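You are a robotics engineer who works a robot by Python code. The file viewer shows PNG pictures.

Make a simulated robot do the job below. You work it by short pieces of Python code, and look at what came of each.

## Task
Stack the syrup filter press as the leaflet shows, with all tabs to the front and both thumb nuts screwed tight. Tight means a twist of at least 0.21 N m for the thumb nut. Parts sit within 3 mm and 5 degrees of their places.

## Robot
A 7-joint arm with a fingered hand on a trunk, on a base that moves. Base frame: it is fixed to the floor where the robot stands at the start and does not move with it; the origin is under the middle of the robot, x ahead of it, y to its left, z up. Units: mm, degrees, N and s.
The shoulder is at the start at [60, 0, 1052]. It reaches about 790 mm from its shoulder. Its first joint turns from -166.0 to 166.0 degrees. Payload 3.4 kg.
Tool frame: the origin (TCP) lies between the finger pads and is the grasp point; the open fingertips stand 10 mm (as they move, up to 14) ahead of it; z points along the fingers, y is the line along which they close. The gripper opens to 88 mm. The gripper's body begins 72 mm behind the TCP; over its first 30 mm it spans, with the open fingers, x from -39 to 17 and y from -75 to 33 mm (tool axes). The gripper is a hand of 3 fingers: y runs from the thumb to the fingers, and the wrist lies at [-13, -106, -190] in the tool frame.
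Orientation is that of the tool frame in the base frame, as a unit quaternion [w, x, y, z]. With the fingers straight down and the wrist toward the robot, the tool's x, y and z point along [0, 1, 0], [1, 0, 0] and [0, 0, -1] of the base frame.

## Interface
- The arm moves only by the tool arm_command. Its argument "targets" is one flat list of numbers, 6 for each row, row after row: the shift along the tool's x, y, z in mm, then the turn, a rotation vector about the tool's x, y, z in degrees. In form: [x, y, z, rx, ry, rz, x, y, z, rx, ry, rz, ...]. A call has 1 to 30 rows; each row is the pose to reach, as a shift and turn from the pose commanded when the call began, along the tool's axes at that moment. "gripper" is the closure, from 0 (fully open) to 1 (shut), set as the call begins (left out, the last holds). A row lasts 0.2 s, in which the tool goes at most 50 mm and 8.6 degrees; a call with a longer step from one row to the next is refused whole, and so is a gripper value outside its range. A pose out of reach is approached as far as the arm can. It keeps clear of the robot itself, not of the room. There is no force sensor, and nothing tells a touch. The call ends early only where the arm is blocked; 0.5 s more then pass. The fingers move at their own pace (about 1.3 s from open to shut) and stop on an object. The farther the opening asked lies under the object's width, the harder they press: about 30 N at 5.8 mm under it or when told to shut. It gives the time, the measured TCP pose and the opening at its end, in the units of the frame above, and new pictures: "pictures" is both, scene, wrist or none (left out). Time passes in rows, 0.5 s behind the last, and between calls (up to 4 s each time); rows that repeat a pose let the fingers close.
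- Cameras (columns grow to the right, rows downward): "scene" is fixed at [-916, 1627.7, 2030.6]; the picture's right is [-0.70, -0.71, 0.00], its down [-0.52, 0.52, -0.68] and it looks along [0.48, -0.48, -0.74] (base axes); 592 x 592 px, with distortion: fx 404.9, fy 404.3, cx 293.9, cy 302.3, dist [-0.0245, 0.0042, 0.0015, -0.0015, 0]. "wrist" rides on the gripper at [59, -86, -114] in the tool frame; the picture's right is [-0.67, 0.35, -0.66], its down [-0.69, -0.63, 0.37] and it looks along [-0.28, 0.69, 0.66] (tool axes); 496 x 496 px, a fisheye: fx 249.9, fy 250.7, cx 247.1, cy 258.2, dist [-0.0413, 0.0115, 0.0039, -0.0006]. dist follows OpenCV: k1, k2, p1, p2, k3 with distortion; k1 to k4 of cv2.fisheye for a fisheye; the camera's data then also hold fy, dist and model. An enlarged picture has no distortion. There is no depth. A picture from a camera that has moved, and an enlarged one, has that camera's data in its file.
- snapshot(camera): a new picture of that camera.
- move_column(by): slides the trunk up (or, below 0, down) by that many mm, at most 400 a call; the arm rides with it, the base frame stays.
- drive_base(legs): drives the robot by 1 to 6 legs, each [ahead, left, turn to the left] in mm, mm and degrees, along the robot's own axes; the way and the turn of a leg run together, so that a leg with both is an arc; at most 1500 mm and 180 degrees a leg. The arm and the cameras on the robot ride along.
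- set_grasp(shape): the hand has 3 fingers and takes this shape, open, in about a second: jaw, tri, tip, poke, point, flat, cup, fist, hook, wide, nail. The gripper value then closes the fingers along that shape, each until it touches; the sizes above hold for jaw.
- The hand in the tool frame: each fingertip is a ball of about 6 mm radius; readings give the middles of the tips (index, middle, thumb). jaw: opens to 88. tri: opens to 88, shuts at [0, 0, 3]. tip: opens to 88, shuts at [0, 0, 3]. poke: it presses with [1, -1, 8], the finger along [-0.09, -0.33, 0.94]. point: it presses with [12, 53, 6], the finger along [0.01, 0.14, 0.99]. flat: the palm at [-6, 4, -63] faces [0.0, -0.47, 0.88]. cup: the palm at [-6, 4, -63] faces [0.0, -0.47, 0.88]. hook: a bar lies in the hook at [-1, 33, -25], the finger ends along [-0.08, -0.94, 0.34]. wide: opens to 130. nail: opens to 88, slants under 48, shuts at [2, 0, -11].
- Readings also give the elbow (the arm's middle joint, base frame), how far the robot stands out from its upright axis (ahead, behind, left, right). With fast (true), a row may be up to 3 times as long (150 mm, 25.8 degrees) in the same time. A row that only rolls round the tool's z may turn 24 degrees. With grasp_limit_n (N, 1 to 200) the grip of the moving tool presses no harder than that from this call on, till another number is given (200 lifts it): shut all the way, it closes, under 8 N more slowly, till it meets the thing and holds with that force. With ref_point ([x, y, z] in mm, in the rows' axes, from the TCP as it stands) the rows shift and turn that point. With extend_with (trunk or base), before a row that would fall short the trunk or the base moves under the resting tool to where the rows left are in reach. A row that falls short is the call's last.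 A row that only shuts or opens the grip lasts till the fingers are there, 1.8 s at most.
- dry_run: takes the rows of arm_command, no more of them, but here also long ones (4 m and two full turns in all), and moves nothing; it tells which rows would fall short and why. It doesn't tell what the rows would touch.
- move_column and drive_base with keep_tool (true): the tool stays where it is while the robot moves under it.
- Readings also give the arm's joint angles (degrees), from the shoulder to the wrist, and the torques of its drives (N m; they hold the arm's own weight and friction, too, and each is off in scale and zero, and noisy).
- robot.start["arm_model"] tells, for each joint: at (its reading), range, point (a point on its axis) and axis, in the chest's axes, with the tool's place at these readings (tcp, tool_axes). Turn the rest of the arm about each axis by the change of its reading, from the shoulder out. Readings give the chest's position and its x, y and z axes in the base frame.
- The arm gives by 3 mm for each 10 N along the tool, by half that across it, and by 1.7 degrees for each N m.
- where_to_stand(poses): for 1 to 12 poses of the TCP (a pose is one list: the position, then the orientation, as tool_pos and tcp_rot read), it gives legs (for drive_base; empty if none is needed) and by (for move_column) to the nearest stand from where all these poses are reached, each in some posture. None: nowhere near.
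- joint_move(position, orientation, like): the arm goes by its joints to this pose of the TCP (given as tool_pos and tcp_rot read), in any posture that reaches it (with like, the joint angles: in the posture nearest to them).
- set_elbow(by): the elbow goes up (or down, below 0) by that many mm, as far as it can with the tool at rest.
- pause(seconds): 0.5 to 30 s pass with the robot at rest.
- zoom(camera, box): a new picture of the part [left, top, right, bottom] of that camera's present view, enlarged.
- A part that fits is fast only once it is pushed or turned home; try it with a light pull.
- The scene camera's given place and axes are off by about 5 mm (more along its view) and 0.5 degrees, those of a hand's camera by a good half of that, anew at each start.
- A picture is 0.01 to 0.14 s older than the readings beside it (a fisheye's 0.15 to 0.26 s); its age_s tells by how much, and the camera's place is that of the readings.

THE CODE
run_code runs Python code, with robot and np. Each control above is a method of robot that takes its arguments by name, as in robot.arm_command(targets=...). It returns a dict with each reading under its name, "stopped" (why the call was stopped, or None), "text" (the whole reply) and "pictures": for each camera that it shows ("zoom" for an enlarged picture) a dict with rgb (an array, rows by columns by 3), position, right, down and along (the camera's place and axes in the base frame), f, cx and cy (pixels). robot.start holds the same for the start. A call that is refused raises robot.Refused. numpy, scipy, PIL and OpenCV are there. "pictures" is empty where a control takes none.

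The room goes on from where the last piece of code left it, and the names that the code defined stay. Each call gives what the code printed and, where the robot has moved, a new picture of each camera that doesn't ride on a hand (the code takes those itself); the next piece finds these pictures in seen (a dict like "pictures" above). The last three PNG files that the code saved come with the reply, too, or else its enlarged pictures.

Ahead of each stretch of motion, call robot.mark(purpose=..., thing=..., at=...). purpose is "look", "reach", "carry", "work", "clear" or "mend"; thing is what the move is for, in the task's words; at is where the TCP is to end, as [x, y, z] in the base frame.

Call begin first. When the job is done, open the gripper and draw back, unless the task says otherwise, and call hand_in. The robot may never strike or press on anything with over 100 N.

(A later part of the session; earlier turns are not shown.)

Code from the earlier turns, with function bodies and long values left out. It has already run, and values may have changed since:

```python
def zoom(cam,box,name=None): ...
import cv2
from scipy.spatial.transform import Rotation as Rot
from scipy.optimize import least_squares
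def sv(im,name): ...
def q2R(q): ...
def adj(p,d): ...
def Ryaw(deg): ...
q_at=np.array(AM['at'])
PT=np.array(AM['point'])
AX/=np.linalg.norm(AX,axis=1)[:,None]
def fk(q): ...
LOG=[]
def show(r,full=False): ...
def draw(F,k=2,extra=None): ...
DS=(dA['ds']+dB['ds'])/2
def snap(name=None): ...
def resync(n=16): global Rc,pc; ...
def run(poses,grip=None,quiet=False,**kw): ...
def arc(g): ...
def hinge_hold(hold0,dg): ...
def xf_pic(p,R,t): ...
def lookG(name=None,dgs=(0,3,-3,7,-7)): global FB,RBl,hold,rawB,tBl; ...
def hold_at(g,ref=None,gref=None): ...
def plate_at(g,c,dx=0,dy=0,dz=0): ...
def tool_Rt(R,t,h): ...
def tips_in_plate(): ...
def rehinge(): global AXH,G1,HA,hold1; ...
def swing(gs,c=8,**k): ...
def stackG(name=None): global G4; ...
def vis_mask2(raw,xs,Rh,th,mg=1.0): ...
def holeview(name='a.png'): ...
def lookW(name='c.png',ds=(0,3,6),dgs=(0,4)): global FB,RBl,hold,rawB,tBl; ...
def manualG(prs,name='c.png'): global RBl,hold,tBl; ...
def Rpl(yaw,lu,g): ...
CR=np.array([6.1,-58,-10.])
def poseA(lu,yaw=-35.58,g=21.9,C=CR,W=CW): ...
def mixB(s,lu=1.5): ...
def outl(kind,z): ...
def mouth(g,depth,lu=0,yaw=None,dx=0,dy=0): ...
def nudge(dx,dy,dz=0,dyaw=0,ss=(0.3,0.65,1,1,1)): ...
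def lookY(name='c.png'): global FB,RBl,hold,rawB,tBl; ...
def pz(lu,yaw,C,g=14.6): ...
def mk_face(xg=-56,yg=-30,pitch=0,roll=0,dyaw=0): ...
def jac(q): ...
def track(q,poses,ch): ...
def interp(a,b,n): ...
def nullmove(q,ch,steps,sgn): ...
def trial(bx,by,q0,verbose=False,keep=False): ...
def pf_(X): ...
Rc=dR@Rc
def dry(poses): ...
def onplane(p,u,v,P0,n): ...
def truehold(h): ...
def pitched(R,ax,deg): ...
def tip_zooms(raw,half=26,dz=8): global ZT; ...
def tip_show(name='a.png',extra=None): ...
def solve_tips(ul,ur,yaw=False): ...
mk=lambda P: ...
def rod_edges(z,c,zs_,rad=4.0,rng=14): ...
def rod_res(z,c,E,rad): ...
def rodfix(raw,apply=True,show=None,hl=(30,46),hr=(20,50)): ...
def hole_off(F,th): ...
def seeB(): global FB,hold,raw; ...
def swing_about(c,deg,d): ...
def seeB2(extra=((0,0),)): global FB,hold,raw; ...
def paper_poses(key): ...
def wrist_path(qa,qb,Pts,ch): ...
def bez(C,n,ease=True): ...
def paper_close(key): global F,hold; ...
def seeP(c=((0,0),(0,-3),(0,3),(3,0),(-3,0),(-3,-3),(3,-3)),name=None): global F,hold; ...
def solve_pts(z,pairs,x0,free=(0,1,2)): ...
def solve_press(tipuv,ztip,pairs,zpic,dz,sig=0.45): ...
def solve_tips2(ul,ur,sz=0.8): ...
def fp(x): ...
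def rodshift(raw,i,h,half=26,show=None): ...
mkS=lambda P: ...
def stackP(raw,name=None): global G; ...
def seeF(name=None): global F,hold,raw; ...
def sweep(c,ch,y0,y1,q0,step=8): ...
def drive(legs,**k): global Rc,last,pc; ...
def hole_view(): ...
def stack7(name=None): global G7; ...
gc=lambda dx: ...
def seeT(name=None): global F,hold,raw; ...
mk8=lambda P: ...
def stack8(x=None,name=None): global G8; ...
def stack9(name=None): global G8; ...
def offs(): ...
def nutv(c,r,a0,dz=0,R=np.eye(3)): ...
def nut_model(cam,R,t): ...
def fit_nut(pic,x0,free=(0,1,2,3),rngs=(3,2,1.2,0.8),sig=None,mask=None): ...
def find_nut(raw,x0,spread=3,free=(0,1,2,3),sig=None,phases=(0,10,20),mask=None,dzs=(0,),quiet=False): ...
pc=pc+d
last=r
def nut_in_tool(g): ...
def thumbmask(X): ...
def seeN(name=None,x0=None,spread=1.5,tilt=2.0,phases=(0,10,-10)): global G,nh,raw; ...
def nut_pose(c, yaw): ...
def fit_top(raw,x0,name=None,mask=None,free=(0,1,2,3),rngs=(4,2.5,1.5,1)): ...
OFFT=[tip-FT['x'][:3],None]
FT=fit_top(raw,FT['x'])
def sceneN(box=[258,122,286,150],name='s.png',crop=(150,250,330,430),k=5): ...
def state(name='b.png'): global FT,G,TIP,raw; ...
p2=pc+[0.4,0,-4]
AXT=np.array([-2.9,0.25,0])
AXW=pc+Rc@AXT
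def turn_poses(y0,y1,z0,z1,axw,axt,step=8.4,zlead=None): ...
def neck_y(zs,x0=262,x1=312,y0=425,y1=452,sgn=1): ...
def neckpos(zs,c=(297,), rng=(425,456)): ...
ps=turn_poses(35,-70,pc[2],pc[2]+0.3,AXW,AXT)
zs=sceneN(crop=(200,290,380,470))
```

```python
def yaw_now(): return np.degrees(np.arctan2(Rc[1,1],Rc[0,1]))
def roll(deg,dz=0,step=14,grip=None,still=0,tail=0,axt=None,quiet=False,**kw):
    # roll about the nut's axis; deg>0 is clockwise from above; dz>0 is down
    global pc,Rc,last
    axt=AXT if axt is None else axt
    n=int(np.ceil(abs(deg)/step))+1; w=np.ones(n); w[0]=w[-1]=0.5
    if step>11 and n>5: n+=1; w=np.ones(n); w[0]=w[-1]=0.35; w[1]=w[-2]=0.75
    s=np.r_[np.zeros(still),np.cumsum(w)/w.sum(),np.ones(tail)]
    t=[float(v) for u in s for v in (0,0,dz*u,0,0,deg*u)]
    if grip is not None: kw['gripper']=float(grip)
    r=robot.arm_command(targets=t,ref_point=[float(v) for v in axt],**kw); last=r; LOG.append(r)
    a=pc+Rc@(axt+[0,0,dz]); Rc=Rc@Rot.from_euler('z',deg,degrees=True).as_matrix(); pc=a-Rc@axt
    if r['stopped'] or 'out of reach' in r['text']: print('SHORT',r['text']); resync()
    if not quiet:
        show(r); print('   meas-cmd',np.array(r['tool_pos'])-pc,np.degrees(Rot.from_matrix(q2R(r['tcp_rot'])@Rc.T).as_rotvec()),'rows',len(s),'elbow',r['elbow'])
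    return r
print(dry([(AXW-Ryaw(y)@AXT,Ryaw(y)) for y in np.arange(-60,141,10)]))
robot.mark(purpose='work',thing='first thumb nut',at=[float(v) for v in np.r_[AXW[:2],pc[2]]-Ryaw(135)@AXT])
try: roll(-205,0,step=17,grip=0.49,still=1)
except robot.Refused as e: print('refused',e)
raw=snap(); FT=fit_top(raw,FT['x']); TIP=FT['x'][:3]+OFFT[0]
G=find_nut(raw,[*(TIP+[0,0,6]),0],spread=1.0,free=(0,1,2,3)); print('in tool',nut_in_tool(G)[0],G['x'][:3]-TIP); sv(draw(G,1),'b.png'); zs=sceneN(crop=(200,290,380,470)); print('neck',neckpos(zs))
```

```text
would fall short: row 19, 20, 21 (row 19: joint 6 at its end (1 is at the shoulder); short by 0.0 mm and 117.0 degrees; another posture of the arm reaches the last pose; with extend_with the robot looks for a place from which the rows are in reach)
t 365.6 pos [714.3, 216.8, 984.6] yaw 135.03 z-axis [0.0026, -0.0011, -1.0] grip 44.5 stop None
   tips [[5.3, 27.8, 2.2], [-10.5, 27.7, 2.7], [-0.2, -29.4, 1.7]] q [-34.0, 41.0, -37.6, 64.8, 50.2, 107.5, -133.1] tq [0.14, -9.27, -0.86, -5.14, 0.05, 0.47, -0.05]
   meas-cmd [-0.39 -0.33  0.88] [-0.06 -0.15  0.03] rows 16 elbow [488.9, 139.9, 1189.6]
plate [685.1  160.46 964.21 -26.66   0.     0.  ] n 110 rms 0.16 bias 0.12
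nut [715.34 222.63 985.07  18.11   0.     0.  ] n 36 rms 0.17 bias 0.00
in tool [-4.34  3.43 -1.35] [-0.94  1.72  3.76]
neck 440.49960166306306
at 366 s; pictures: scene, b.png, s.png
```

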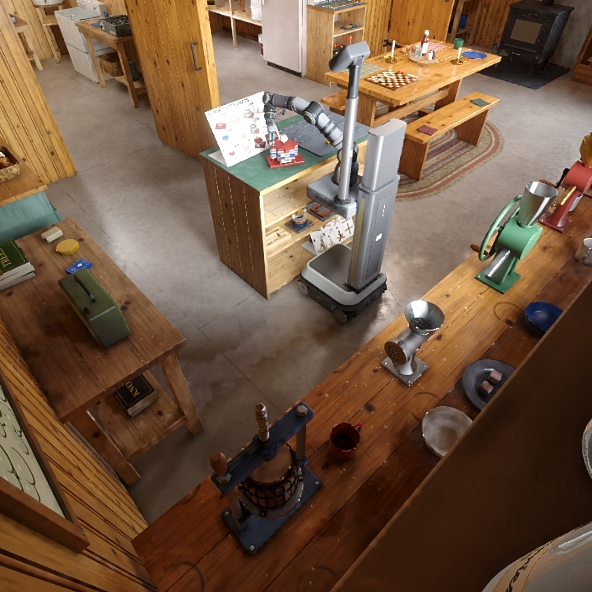

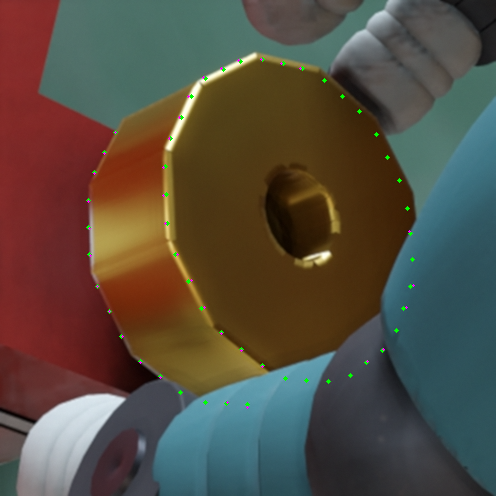

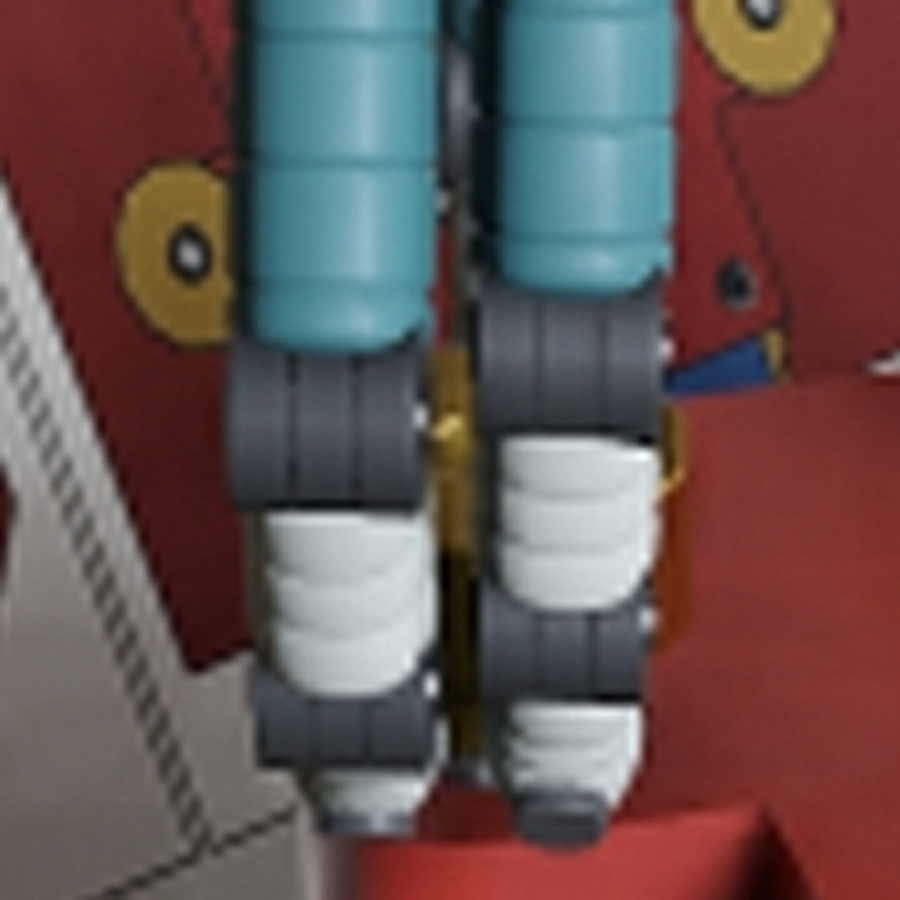

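```python
def phase_rel():
    global raw,G
    raw=snap(); c=pc+Rc@np.array([-3.7,2.1,-1.5]); G=find_nut(raw,[*c,yaw_now()],spread=1.0,free=(0,1,2,3),mask=thumbmask,sig=(3,3,1,30),quiet=True)
    return (G['x'][3]-yaw_now()+15)%30-15,nut_in_tool(G)[0].round(1),G['n']
robot.mark(purpose='work',thing='first thumb nut',at=[float(v) for v in np.r_[AXW[:2],pc[2]-1]-Ryaw(-70)@AXT])
roll(205,0.6,step=13,grip=1.0,still=1,grasp_limit_n=15); zs=sceneN(crop=(200,290,380,470)); print('neck',neckpos(zs),phase_rel()); sv(draw(G,1),'b.png')
```

```text
t 371.0 pos [717.7, 220.7, 982.1] yaw -69.96 z-axis [0.0009, 0.0063, -1.0] grip 23.1 stop None
   tips [[4.6, 18.5, 3.0], [-9.7, 17.0, 3.9], [0.7, -18.7, 2.3]] q [-77.7, 35.3, -58.0, 84.0, -7.5, 78.2, 95.9] tq [-0.3, -7.49, -1.75, -6.35, -0.28, -0.66, 0.01]
   meas-cmd [-1.5   0.12 -1.02] [ 0.36 -0.05  0.04] rows 19 elbow [383.6, 201.9, 1214.7]
neck 441.17863806367905 (np.float64(1.441933706260329), array([-2.5,  3.2, -2.7]), 25)
at 371 s; pictures: scene, s.png, b.png
```

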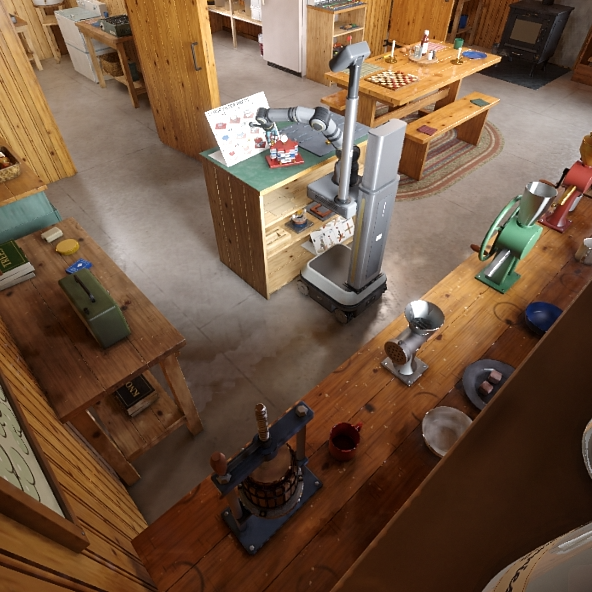

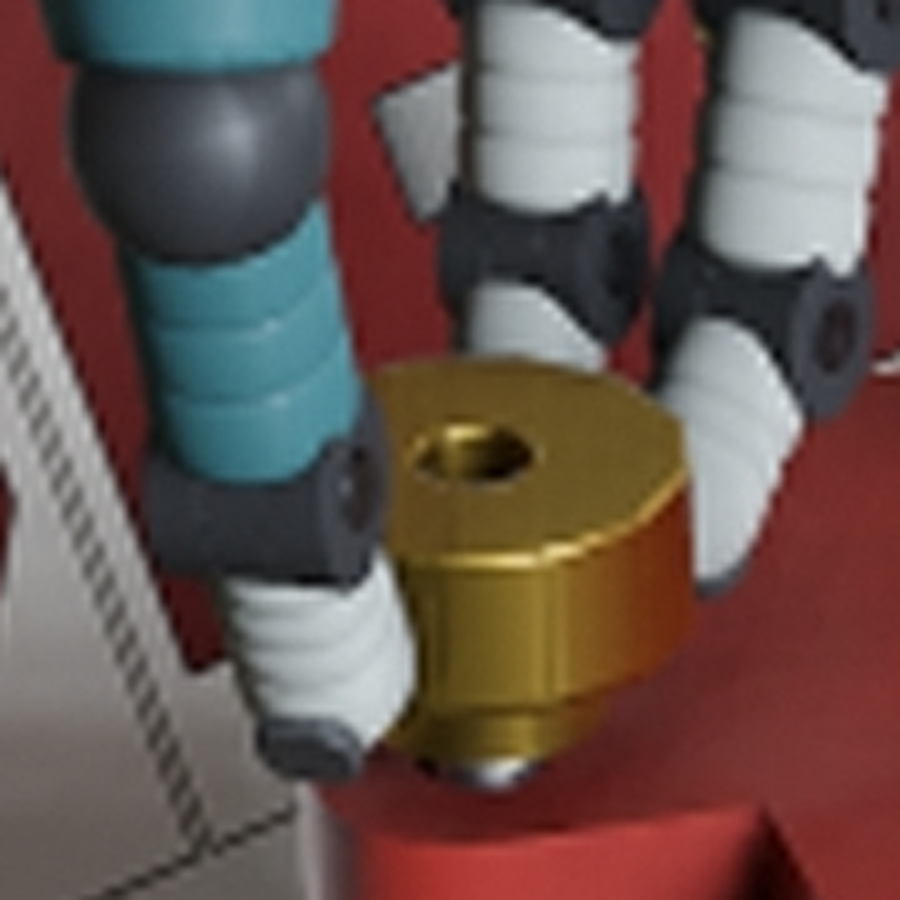

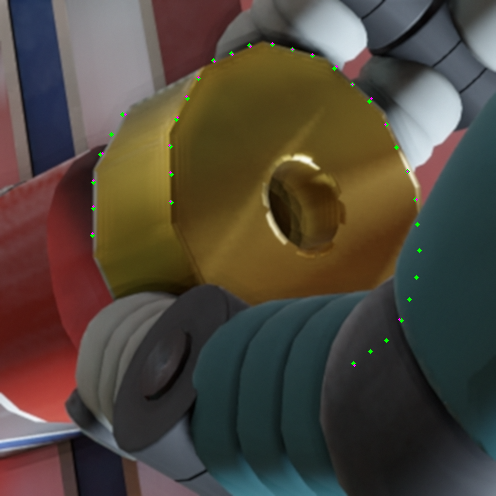

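```python
def hole_c(zs,c,r=(16,9)):
    a=np.asarray(zs['rgb']).astype(float).sum(2); x0,y0=int(round(c[0])),int(round(c[1])); w=a[y0-r[1]:y0+r[1]+1,x0-4:x0+9].mean(1)
    m=np.median(np.r_[w[:2],w[-2:]]); d=np.diff(w); k=np.argmax(d[r[1]:])+r[1]; ww=np.clip(d[k-2:k+3],0,None)   # near rim of the bore: dark to brass
    return y0-r[1]+0.5+(np.arange(k-2,k+3)[:len(ww)]*ww).sum()/ww.sum()
HY=[hole_c(zs,(295,381))]; print(HY)
crops=[np.asarray(zs['rgb'])[350:460,240:350]]
def cycle(ya=140,yb=-74,dz=0.6,lim=15,step=12.5):
    global zs
    robot.mark(purpose='work',thing=THING,at=[float(v) for v in np.r_[AXW[:2],pc[2]-dz]-Ryaw(yb)@AXT])
    y=yaw_now(); roll(y-ya,0,step=17,grip=0.49,still=1,quiet=True); print('back',np.round(np.array(last['tool_pos'])-pc,1),last['joint angles'])
    roll(ya-yb,dz,step=step,grip=1.0,still=1,grasp_limit_n=lim)
    zs=adj(zoom('scene',BOX),DS); HY.append(hole_c(zs,(HX,HY[-1]-2))); print('  bore rim',np.round(HY,2),phase_rel()); crops.append(np.asarray(zs['rgb'])[CR[1]:CR[3],CR[0]:CR[2]])
THING='first thumb nut'; BOX=[258,122,286,150]; HX=295; CR=(240,350,350,460)
for k in range(3): cycle()
sv(cv2.resize(np.hstack(crops[-4:]),None,fx=3,fy=3,interpolation=cv2.INTER_CUBIC),'s.png'); sv(draw(G,1),'b.png')
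```

```text
[np.float64(385.5521609538003)]
back [1.7 1.1 0.6] [-33.8, 43.4, -38.1, 61.3, 49.9, 110.8, -136.9]
t 381.5 pos [718.5, 220.0, 982.6] yaw -74.02 z-axis [0.0023, -0.0017, -1.0] grip 22.3 stop None
   tips [[5.2, 16.0, 3.5], [-10.0, 17.4, 3.0], [0.8, -17.5, 1.6]] q [-76.3, 37.7, -58.3, 81.4, -5.4, 81.2, 97.6] tq [0.14, -7.66, -2.13, -5.44, -0.43, 0.45, 0.02]
   meas-cmd [-0.78 -0.4   0.08] [-0.1  -0.13 -0.02] rows 21 elbow [387.4, 209.8, 1206.8]
  bore rim [385.55 387.61] (np.float64(4.87622387822659), array([-3.6,  1.5, -4.2]), 19)
back [ 0.5  1.1 -0.4] [-33.6, 43.4, -37.9, 61.4, 50.0, 110.6, -136.5]
t 392.0 pos [719.9, 220.6, 981.1] yaw -74.13 z-axis [-0.0023, 0.0017, -1.0] grip 21.5 stop None
   tips [[5.5, 16.1, 3.2], [-8.9, 17.4, 3.3], [-0.2, -17.9, 2.1]] q [-75.6, 38.2, -58.0, 80.8, -5.0, 81.6, 97.5] tq [-0.75, -7.83, -1.9, -6.51, -0.24, -0.14, 0.05]
   meas-cmd [ 0.62  0.2  -0.82] [ 0.1   0.13 -0.13] rows 21 elbow [386.3, 213.1, 1204.8]
  bore rim [385.55 387.61 389.68] (np.float64(-0.5156052917902656), array([-4.3,  2. , -4.3]), 18)
back [-0.8 -0.1 -0.8] [-33.5, 43.1, -37.3, 61.8, 49.3, 110.4, -136.8]
t 402.3 pos [718.3, 219.8, 981.5] yaw -74.02 z-axis [0.0062, -0.0011, -1.0] grip 22.5 stop None
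   tips [[5.1, 17.0, 2.5], [-9.7, 17.4, 4.6], [-1.4, -19.1, 2.0]] q [-75.5, 36.9, -56.6, 81.7, -6.8, 81.0, 98.7] tq [0.67, -7.51, -2.07, -6.15, -0.47, -0.58, 0.11]
   meas-cmd [-0.98 -0.6   0.18] [-0.07 -0.36 -0.02] rows 21 elbow [386.9, 206.2, 1207.3]
  bore rim [385.55 387.61 389.68 391.73] (np.float64(1.6961530080271672), array([-3.2,  1.7, -3. ]), 20)
at 402 s; pictures: scene, s.png, b.png
```

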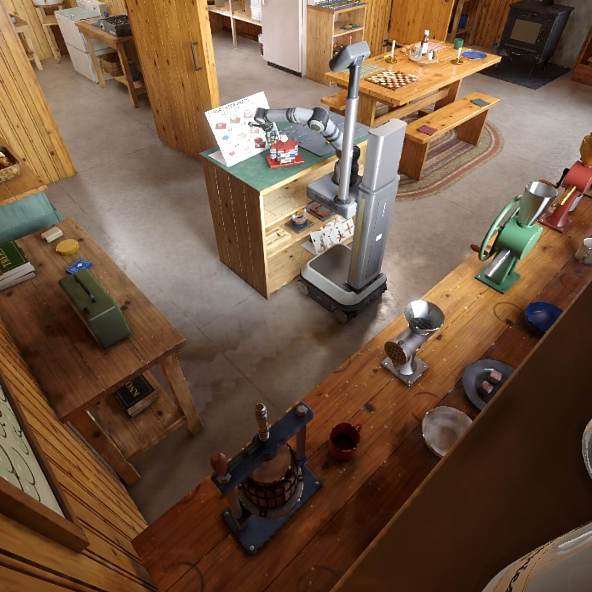

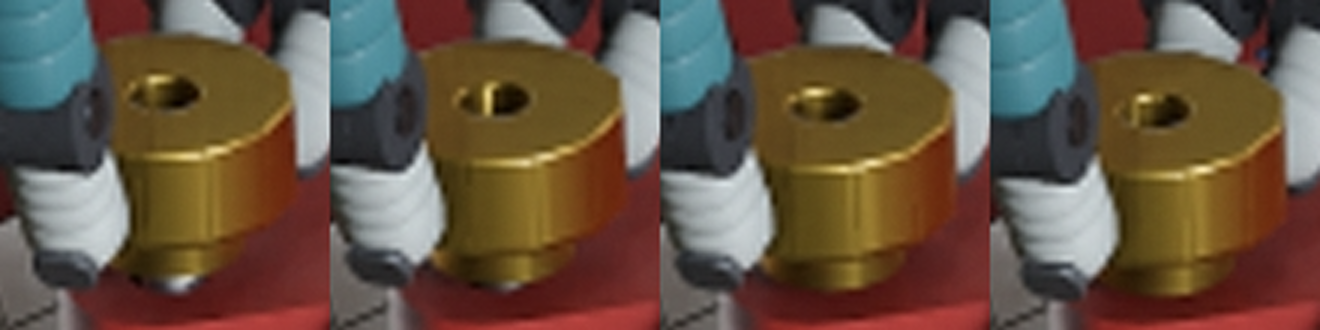

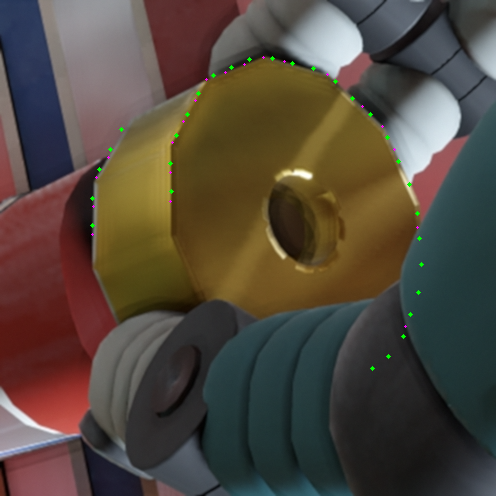

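```python
for k in range(3):
    cycle(dz=0.6)
    if HY[-1]-HY[-2]<1.7: break
sv(cv2.resize(np.hstack(crops[-4:]),None,fx=3,fy=3,interpolation=cv2.INTER_CUBIC),'s.png'); sv(draw(G,1),'b.png')
```

```text
back [ 1.  -0.1  0.5] [-33.2, 43.2, -36.8, 61.5, 49.1, 110.1, -136.6]
t 412.7 pos [719.9, 219.4, 981.5] yaw -74.02 z-axis [0.0017, 0.0023, -1.0] grip 24.0 stop None
   tips [[5.3, 17.2, 2.8], [-10.1, 18.2, 3.1], [0.4, -18.2, 2.7]] q [-76.1, 37.6, -57.9, 81.5, -5.6, 81.0, 97.9] tq [0.21, -7.64, -2.2, -5.14, -0.45, 0.39, 0.0]
   meas-cmd [ 0.62 -1.    0.78] [ 0.13 -0.1  -0.02] rows 21 elbow [384.4, 209.9, 1203.9]
  bore rim [385.55 387.61 389.68 391.73 393.61] (np.float64(2.4384864730684797), array([-4.6,  2.8, -1.4]), 19)
back [-0.6  1.1  1.6] [-34.4, 43.4, -38.8, 61.9, 50.4, 110.6, -136.9]
t 422.9 pos [719.7, 220.3, 980.5] yaw -74.13 z-axis [0.0065, -0.0031, -1.0] grip 16.6 stop None
   tips [[4.5, 12.0, 2.9], [-9.1, 15.1, 2.5], [2.1, -14.0, 2.7]] q [-76.1, 37.7, -57.7, 81.6, -6.0, 80.9, 98.4] tq [-0.55, -7.35, -1.99, -3.85, -0.31, 1.46, -0.1]
   meas-cmd [ 0.42 -0.1   0.38] [-0.18 -0.37 -0.13] rows 21 elbow [383.1, 209.5, 1206.0]
  bore rim [385.55 387.61 389.68 391.73 393.61 394.96] (np.float64(-8.957873721380999), array([-4.9,  1.9, -3. ]), 18)
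at 423 s; pictures: scene, s.png, b.png
```

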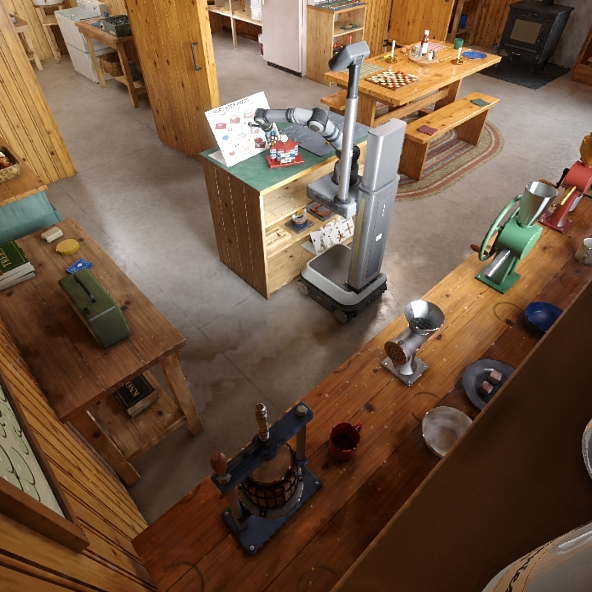

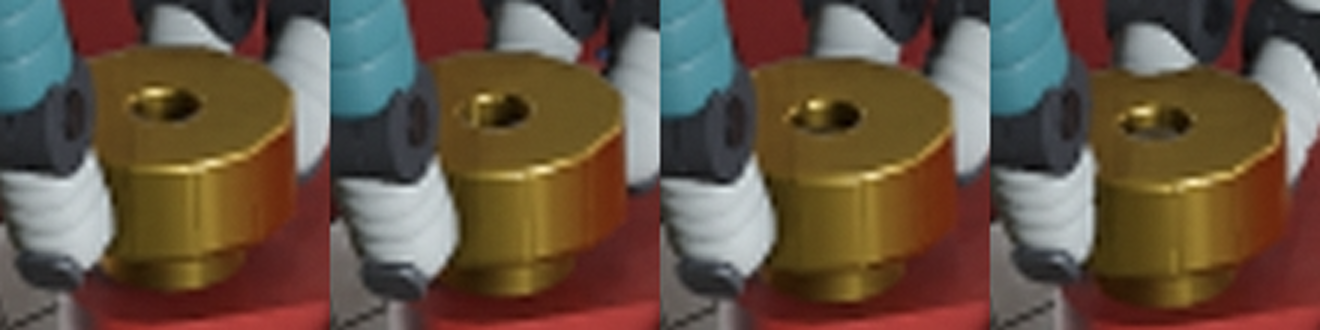

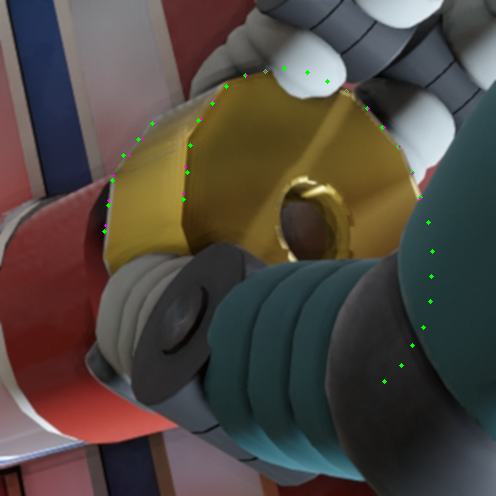

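```python
def frames(q):
    R=np.eye(3);t=np.zeros(3);out=[]
    for i in range(7):
        p=R@PT[i]+t; a=R@AX[i]
        Ri=Rot.from_rotvec(AX[i]*np.radians(q[i]-q_at[i])).as_matrix()
        t=t+R@(PT[i]-Ri@PT[i]); R=R@Ri; out.append((p,a,R))
    return out
gz=np.array([0,0,-1.])
def feats(q,i):
    fr=frames(q); a=fr[i][1]
    return np.r_[1,np.concatenate([np.cross(fr[k][2].T,gz)@a for k in range(i,7)])]
D=[];prev=None
for r in LOG:
    if 'joint torques' in r and 'joint angles' in r:
        q=np.array(r['joint angles']); D.append((q,np.array(r['joint torques']),r['grip_width'],r['clock'],(q-prev) if prev is not None else q*0)); prev=q
print(len(D))
free_=[d for d in D if d[2]>26 or d[3]<20]; print(len(free_))
GM=[]
for i in range(7):
    A=np.array([np.r_[feats(d[0],i),np.tanh(d[4][i]/0.5)] for d in D]); y=np.array([d[1][i] for d in D]); w=np.array([1.0 if d[2]>26 else 0.35 for d in D])
    sc=[0.4,0.4,0.3,0.4,0.12,0.15,0.03][i]
    s=least_squares(lambda v:np.r_[w*(A@v-y)/sc,0.05*v],np.zeros(A.shape[1]),loss='cauchy'); GM.append(s.x); e=(A@s.x-y)[w==1]
    print(i+1,'zero %.2f fric %.3f'%(s.x[0],s.x[-1]),'mad-sd %.3f'%(1.48*np.median(np.abs(e))),'sd %.3f'%e.std())
SD=np.array([0.3,0.35,0.25,0.3,0.1,0.12,0.03])
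def wrench(r,dq=None,axt=None):
    q=np.array(r['joint angles']); fr=frames(q); P,R,_=fk(q); c=P+R@((AXT if axt is None else axt)+[0,0,3])
    ex=np.array([r['joint torques'][i]-np.r_[feats(q,i),0 if dq is None else np.tanh(dq[i]/0.5)]@GM[i] for i in range(7)])
    A=np.array([np.r_[np.cross(a,(c-p)/1000),a] for p,a,_ in fr])   # wrench that the hand puts on the nut
    Aw=np.r_[A/SD[:,None],np.diag([1/15,1/15,1/15,1/0.1,1/0.1,1/2])]; x=np.linalg.lstsq(Aw,np.r_[ex/SD,np.zeros(6)],rcond=None)[0]; C=np.linalg.inv(Aw.T@Aw)
    return x,np.sqrt(C[5,5]),ex
for r in LOG[-18:]:
    x,s,ex=wrench(r); print(r['clock'],r['grip_width'],'F',x[:3].round(1),'M',x[3:].round(2),'+-%.2f'%s,ex.round(2))
```

```text
193
76
1 zero -0.23 fric 0.139 mad-sd 0.389 sd 0.387
2 zero -0.80 fric 0.068 mad-sd 0.369 sd 0.608
3 zero 0.36 fric 0.049 mad-sd 0.147 sd 0.180
4 zero 0.61 fric 0.022 mad-sd 0.329 sd 0.601
5 zero -0.09 fric 0.016 mad-sd 0.031 sd 0.094
6 zero -0.07 fric 0.038 mad-sd 0.076 sd 0.189
7 zero -0.03 fric 0.009 mad-sd 0.030 sd 0.033
352.4 23.7 F [ 0.1 -0.   1.3] M [-0.01 -0.01  0.02] +-0.07 [-0.12 -0.59 -0.17 -0.28  0.07  0.05 -0.01]
353.3 23.7 F [-0.2 -0.   1.4] M [-0.03 -0.01  0.01] +-0.07 [-0.23 -0.65 -0.2  -0.27  0.05  0.11  0.01]
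354.0 23.7 F [-0.1  0.1  0.8] M [-0.02 -0.01 -0.02] +-0.06 [-0.17 -0.34 -0.14 -0.19  0.06  0.05  0.02]
354.7 23.1 F [ 2.6 -0.6  1.1] M [ 0.   -0.01 -0.01] +-0.07 [ 0.78 -0.62 -0.56 -0.54  0.   -0.48 -0.06]
357.6 23.1 F [ 1.7 -0.3 -4.2] M [ 0.02 -0.02 -0.07] +-0.07 [ 0.27  0.81 -0.57  1.45 -0.2  -0.11  0.  ]
360.9 23.2 F [-1.5  0.5 -3.1] M [-0.03 -0.01 -0.08] +-0.07 [-0.52  1.06  0.84  1.03  0.5   0.29  0.  ]
365.6 44.5 F [ 0.1 -0.3  0.5] M [0.01 0.03 0.05] +-0.06 [ 0.37 -0.    0.13 -0.35 -0.01  0.1  -0.03]
371.0 23.1 F [2.7 1.8 0.5] M [0.02 0.03 0.06] +-0.07 [-0.06 -0.13  0.19 -1.26  0.1  -0.69  0.03]
375.8 45.0 F [-0.2  0.2  0.1] M [-0.02 -0.04  0.02] +-0.06 [-0.45 -0.43 -0.04  0.33 -0.02 -0.06 -0.02]
381.5 22.3 F [-1.  -0.1  1.4] M [-0.02  0.04 -0.12] +-0.07 [ 0.38 -0.02 -0.09 -0.48 -0.05  0.41  0.04]
386.2 45.2 F [ 0.3 -0.2  0.3] M [0.02 0.03 0.06] +-0.06 [ 0.39  0.13  0.11 -0.38  0.    0.08 -0.04]
392.0 21.5 F [0.7 2.3 2. ] M [-0.03  0.03 -0.07] +-0.07 [-0.51 -0.1   0.15 -1.58  0.14 -0.19  0.07]
396.9 43.3 F [0.3 0.1 0.3] M [ 0.04 -0.01 -0.01] +-0.06 [ 0.08 -0.46  0.05  0.22  0.09 -0.08 -0.03]
402.3 22.5 F [ 3.6  0.7 -0.1] M [ 0.01  0.05 -0.06] +-0.07 [ 0.91  0.15 -0.11 -1.14 -0.09 -0.63  0.13]
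407.0 44.6 F [ 0.  -0.3  0.2] M [0.02 0.03 0.03] +-0.06 [ 0.41  0.2   0.11 -0.32 -0.02  0.11 -0.01]
412.7 24.0 F [-0.8 -0.5  0.8] M [-0.    0.03 -0.08] +-0.07 [ 0.45  0.01 -0.17 -0.17 -0.07  0.35  0.02]
417.6 43.6 F [ 0.  -0.2  0.2] M [ 0.06  0.04 -0.05] +-0.06 [ 0.52  0.17  0.05 -0.16  0.09  0.09  0.03]
422.9 16.6 F [-5.8 -1.6  0.8] M [-0.04 -0.   -0.14] +-0.07 [-0.31  0.32  0.04  1.11  0.07  1.41 -0.08]
at 423 s; pictures: none, as the robot has not moved
```

```python
def nut_phase(x0=None,mask=True):
    global raw,G
    raw=snap(); c=pc+Rc@np.array([-3.9,2.1,-2.8]); G=find_nut(raw,[*c,0],spread=1.0,free=(0,1,2,3),mask=thumbmask if mask else None,sig=(3,3,1,30),quiet=True)
    return round(G['x'][3]%30,1),nut_in_tool(G)[0].round(1),G['n']
robot.mark(purpose='work',thing='first thumb nut',at=[float(v) for v in np.r_[AXW[:2],pc[2]]-Ryaw(-10)@AXT])
roll(-74-37,0,step=15,grip=0.49,still=1,tail=1); print(nut_phase(mask=False),wrench(last)[0].round(2)); ims=[draw(G,1)]
def tight(deg,**k):
    roll(deg,0,step=8,tail=1,**k); x,s,ex=wrench(last); print('  ==> F',x[:3].round(1),'Mz %.2f'%x[5],'ex',ex.round(2),'phase',nut_phase()); ims.append(draw(G,1))
tight(24,grip=1.0,still=1,grasp_limit_n=30)
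sv(np.hstack(ims),'b.png')
```

```text
t 426.7 pos [715.4, 222.1, 981.1] yaw 37.18 z-axis [-0.0018, -0.0036, -1.0] grip 44.5 stop None
   tips [[5.0, 29.8, 3.1], [-8.5, 28.4, 3.6], [0.5, -28.8, 2.0]] q [-74.5, 3.0, -58.4, 113.3, 27.8, 32.8, -39.7] tq [0.31, -3.21, 0.28, -6.39, 0.05, -0.27, -0.03]
   meas-cmd [0.78 0.58 0.98] [-0.21  0.1   0.18] rows 12 elbow [351.6, 72.6, 1271.4]
(np.float64(18.9), array([-2.8,  0.8, -2.6]), 30) [ 0.87  0.2  -0.77 -0.01  0.06  0.02]
t 429.4 pos [715.3, 225.5, 980.4] yaw 13.24 z-axis [0.0003, -0.0028, -1.0] grip 18.1 stop None
   tips [[5.8, 13.9, 2.9], [-9.4, 17.6, 2.8], [-1.3, -17.8, 2.3]] q [-79.7, -0.3, -54.6, 115.4, -15.1, 29.0, 22.4] tq [1.87, -2.96, -0.83, -5.21, -0.3, 0.43, -0.13]
   meas-cmd [-0.37  3.37  0.28] [-0.16 -0.02  0.24] rows 6 elbow [345.5, 62.7, 1272.8]
  ==> F [-1.2 -4.1 -1.1] Mz -0.04 ex [ 2.11  0.88 -1.22  0.93 -0.18  0.89 -0.11] phase (np.float64(4.9), array([-5.8,  1.8, -3.1]), 22)
at 429 s; pictures: scene, b.png
```

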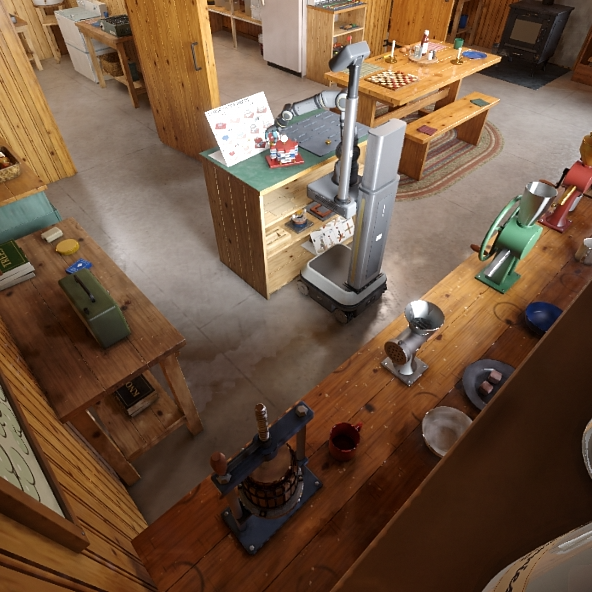

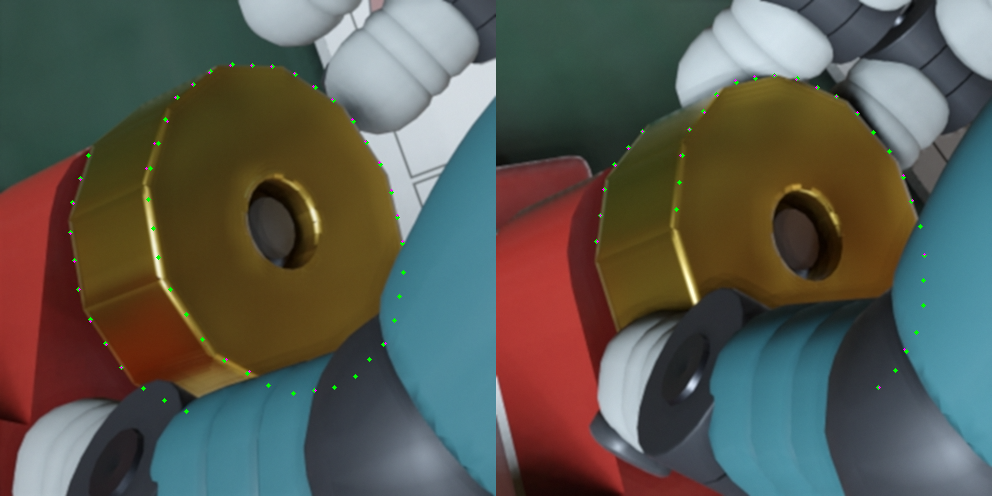

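```python
tight(30)
print(last['fingertips']); 
sv(np.hstack(ims[-2:]),'b.png'); zs=sceneN(crop=(200,290,380,470)); print(hole_c(zs,(HX,HY[-1]-2)))
```

```text
t 430.9 pos [717.4, 223.4, 980.2] yaw -17.09 z-axis [0.0012, -0.0016, -1.0] grip 18.1 stop None
   tips [[5.8, 13.9, 2.9], [-9.4, 17.6, 2.8], [1.6, -16.1, 1.7]] q [-82.2, 7.8, -52.1, 109.6, -30.7, 43.8, 66.8] tq [0.26, -3.98, -0.61, -4.73, -0.28, 0.46, -0.05]
   meas-cmd [0.23 1.2  0.08] [-0.09 -0.07 -0.09] rows 6 elbow [350.0, 100.8, 1267.8]
  ==> F [-1.5 -1.9 -1.7] Mz -0.09 ex [ 0.5   0.63 -0.45  1.32 -0.01  0.67 -0.03] phase (np.float64(29.8), array([-4.3,  1. , -3.7]), 18)
[[5.8, 13.9, 2.9], [-9.4, 17.6, 2.8], [1.6, -16.1, 1.7]]
397.03712871287127
at 431 s; pictures: scene, b.png, s.png
```

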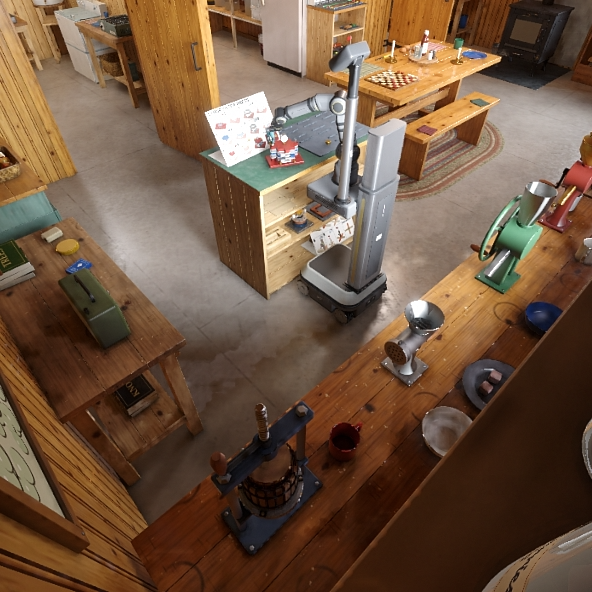

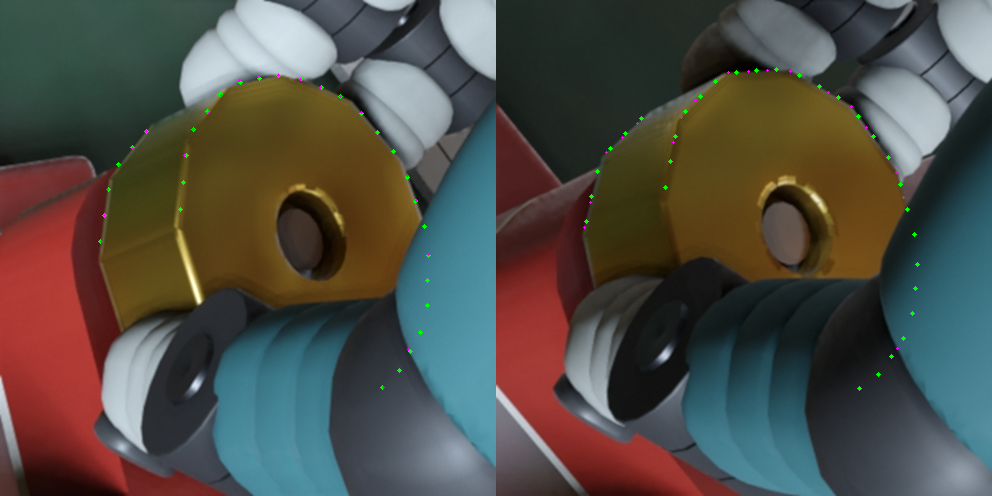

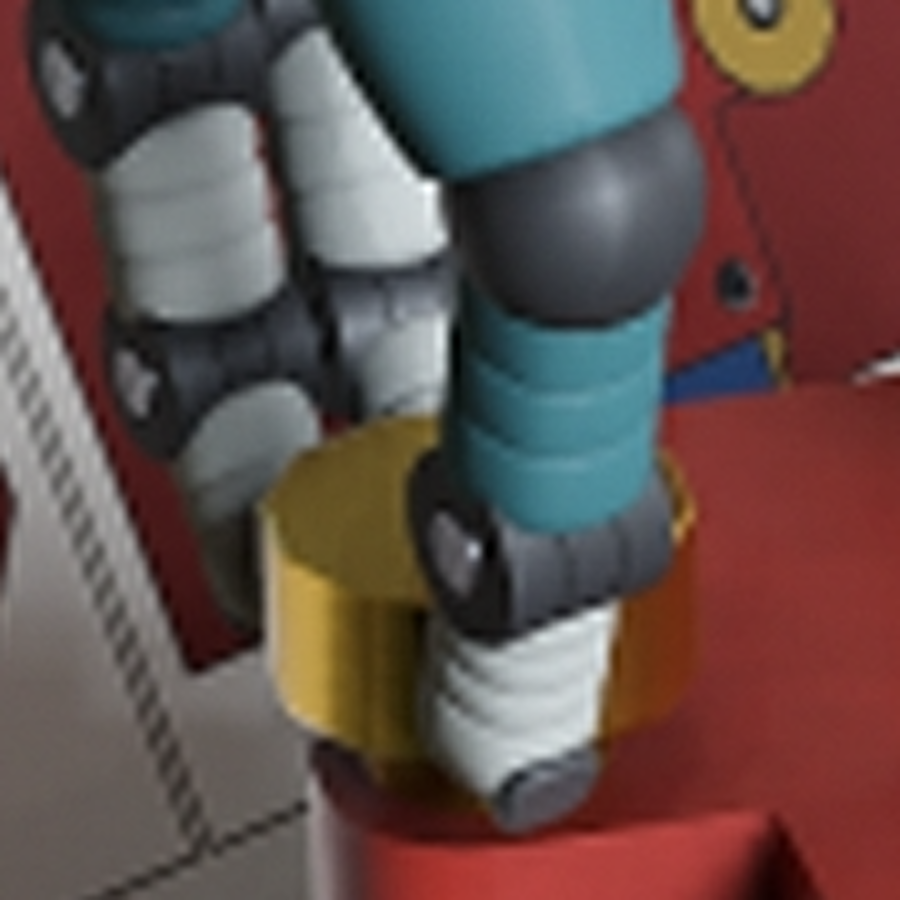

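```python
zs2=adj(zoom('scene',[262,126,310,174]),DS); sv(cv2.resize(np.asarray(zs2['rgb']),None,fx=2,fy=2,interpolation=cv2.INTER_CUBIC),'s.png')
z=zoom('scene',[266,122,310,166],'c.png')
```

```text
at 431 s; pictures: s.png, c.png
```

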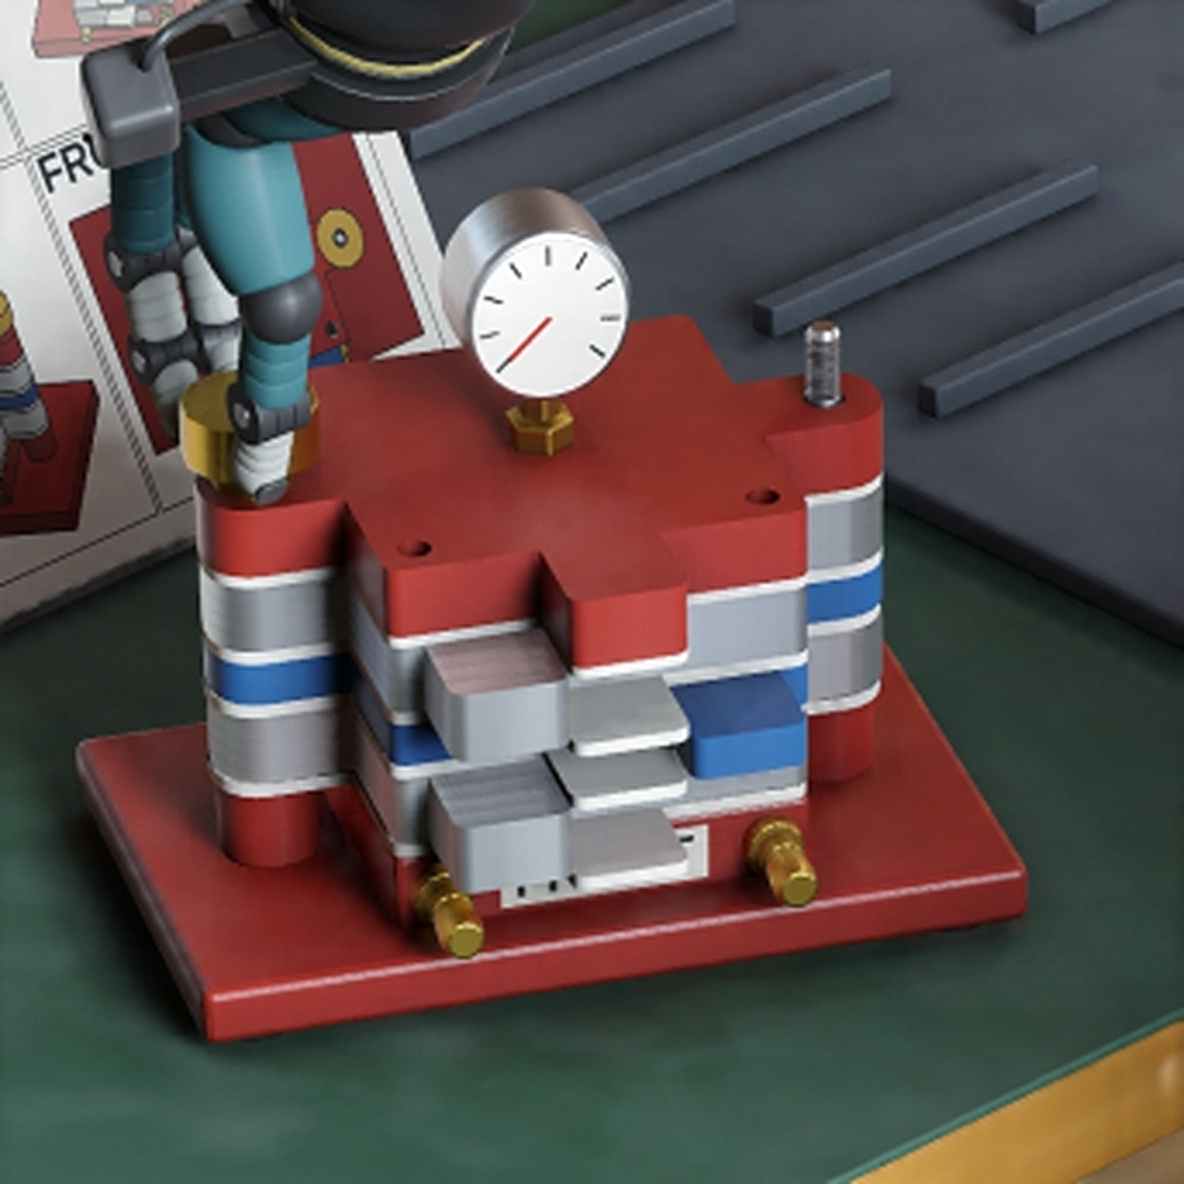

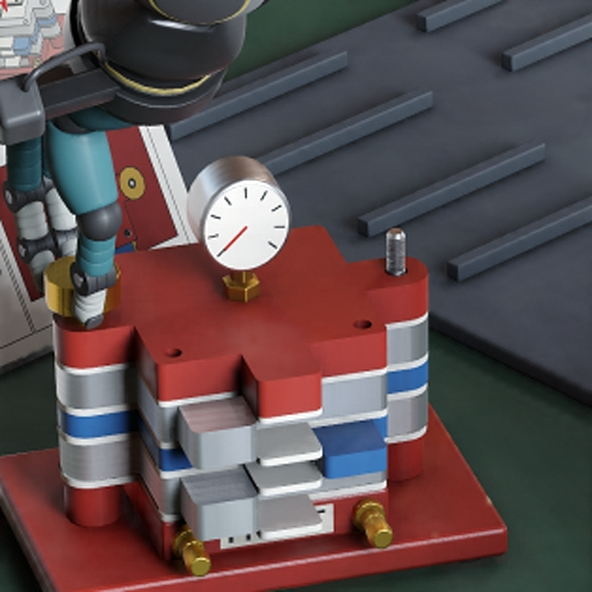

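```python
tight(28); tight(28)
sv(np.hstack(ims[-3:]),'b.png'); zs=sceneN(crop=(200,290,380,470)); print(hole_c(zs,(HX,HY[-1]-2)))
```

```text
t 432.4 pos [719.7, 223.7, 979.8] yaw -44.82 z-axis [0.0045, -0.0003, -1.0] grip 17.9 stop None
   tips [[5.8, 13.9, 2.9], [-9.4, 17.6, 2.8], [0.9, -17.2, 1.9]] q [-82.7, 22.0, -55.1, 97.9, -20.7, 60.6, 84.8] tq [-1.17, -5.71, -1.26, -4.62, -0.13, 1.26, -0.11]
   meas-cmd [ 1.26  2.12 -0.32] [-0.02 -0.26  0.18] rows 6 elbow [359.2, 159.2, 1246.0]
  ==> F [-6.5 -1.4  2. ] Mz -0.14 ex [-0.93  0.2  -0.1   1.04  0.22  1.33 -0.09] phase (np.float64(18.8), array([-7.1,  5.8,  1.7]), 21)
t 437.3 pos [719.3, 219.6, 980.2] yaw -73.20 z-axis [0.0023, -0.0017, -1.0] grip 17.6 stop None
   tips [[7.5, 12.5, 2.9], [-7.0, 17.3, 2.6], [0.3, -19.0, 1.8]] q [-74.4, 35.8, -54.3, 82.0, -8.5, 80.5, 99.3] tq [-1.05, -7.09, -1.11, -4.17, 0.13, 0.7, -0.05]
   meas-cmd [ 0.04 -0.84  0.08] [-0.1  -0.13 -0.2 ] rows 6 elbow [385.4, 204.7, 1213.1]
  ==> F [-3.3  0.5 -1.5] Mz -0.10 ex [-0.81  0.6   0.75  0.93  0.51  0.64 -0.03] phase (np.float64(13.8), array([-4.8,  2.4, -1.7]), 22)
393.0656970912738
at 442 s; pictures: scene, b.png, s.png
```

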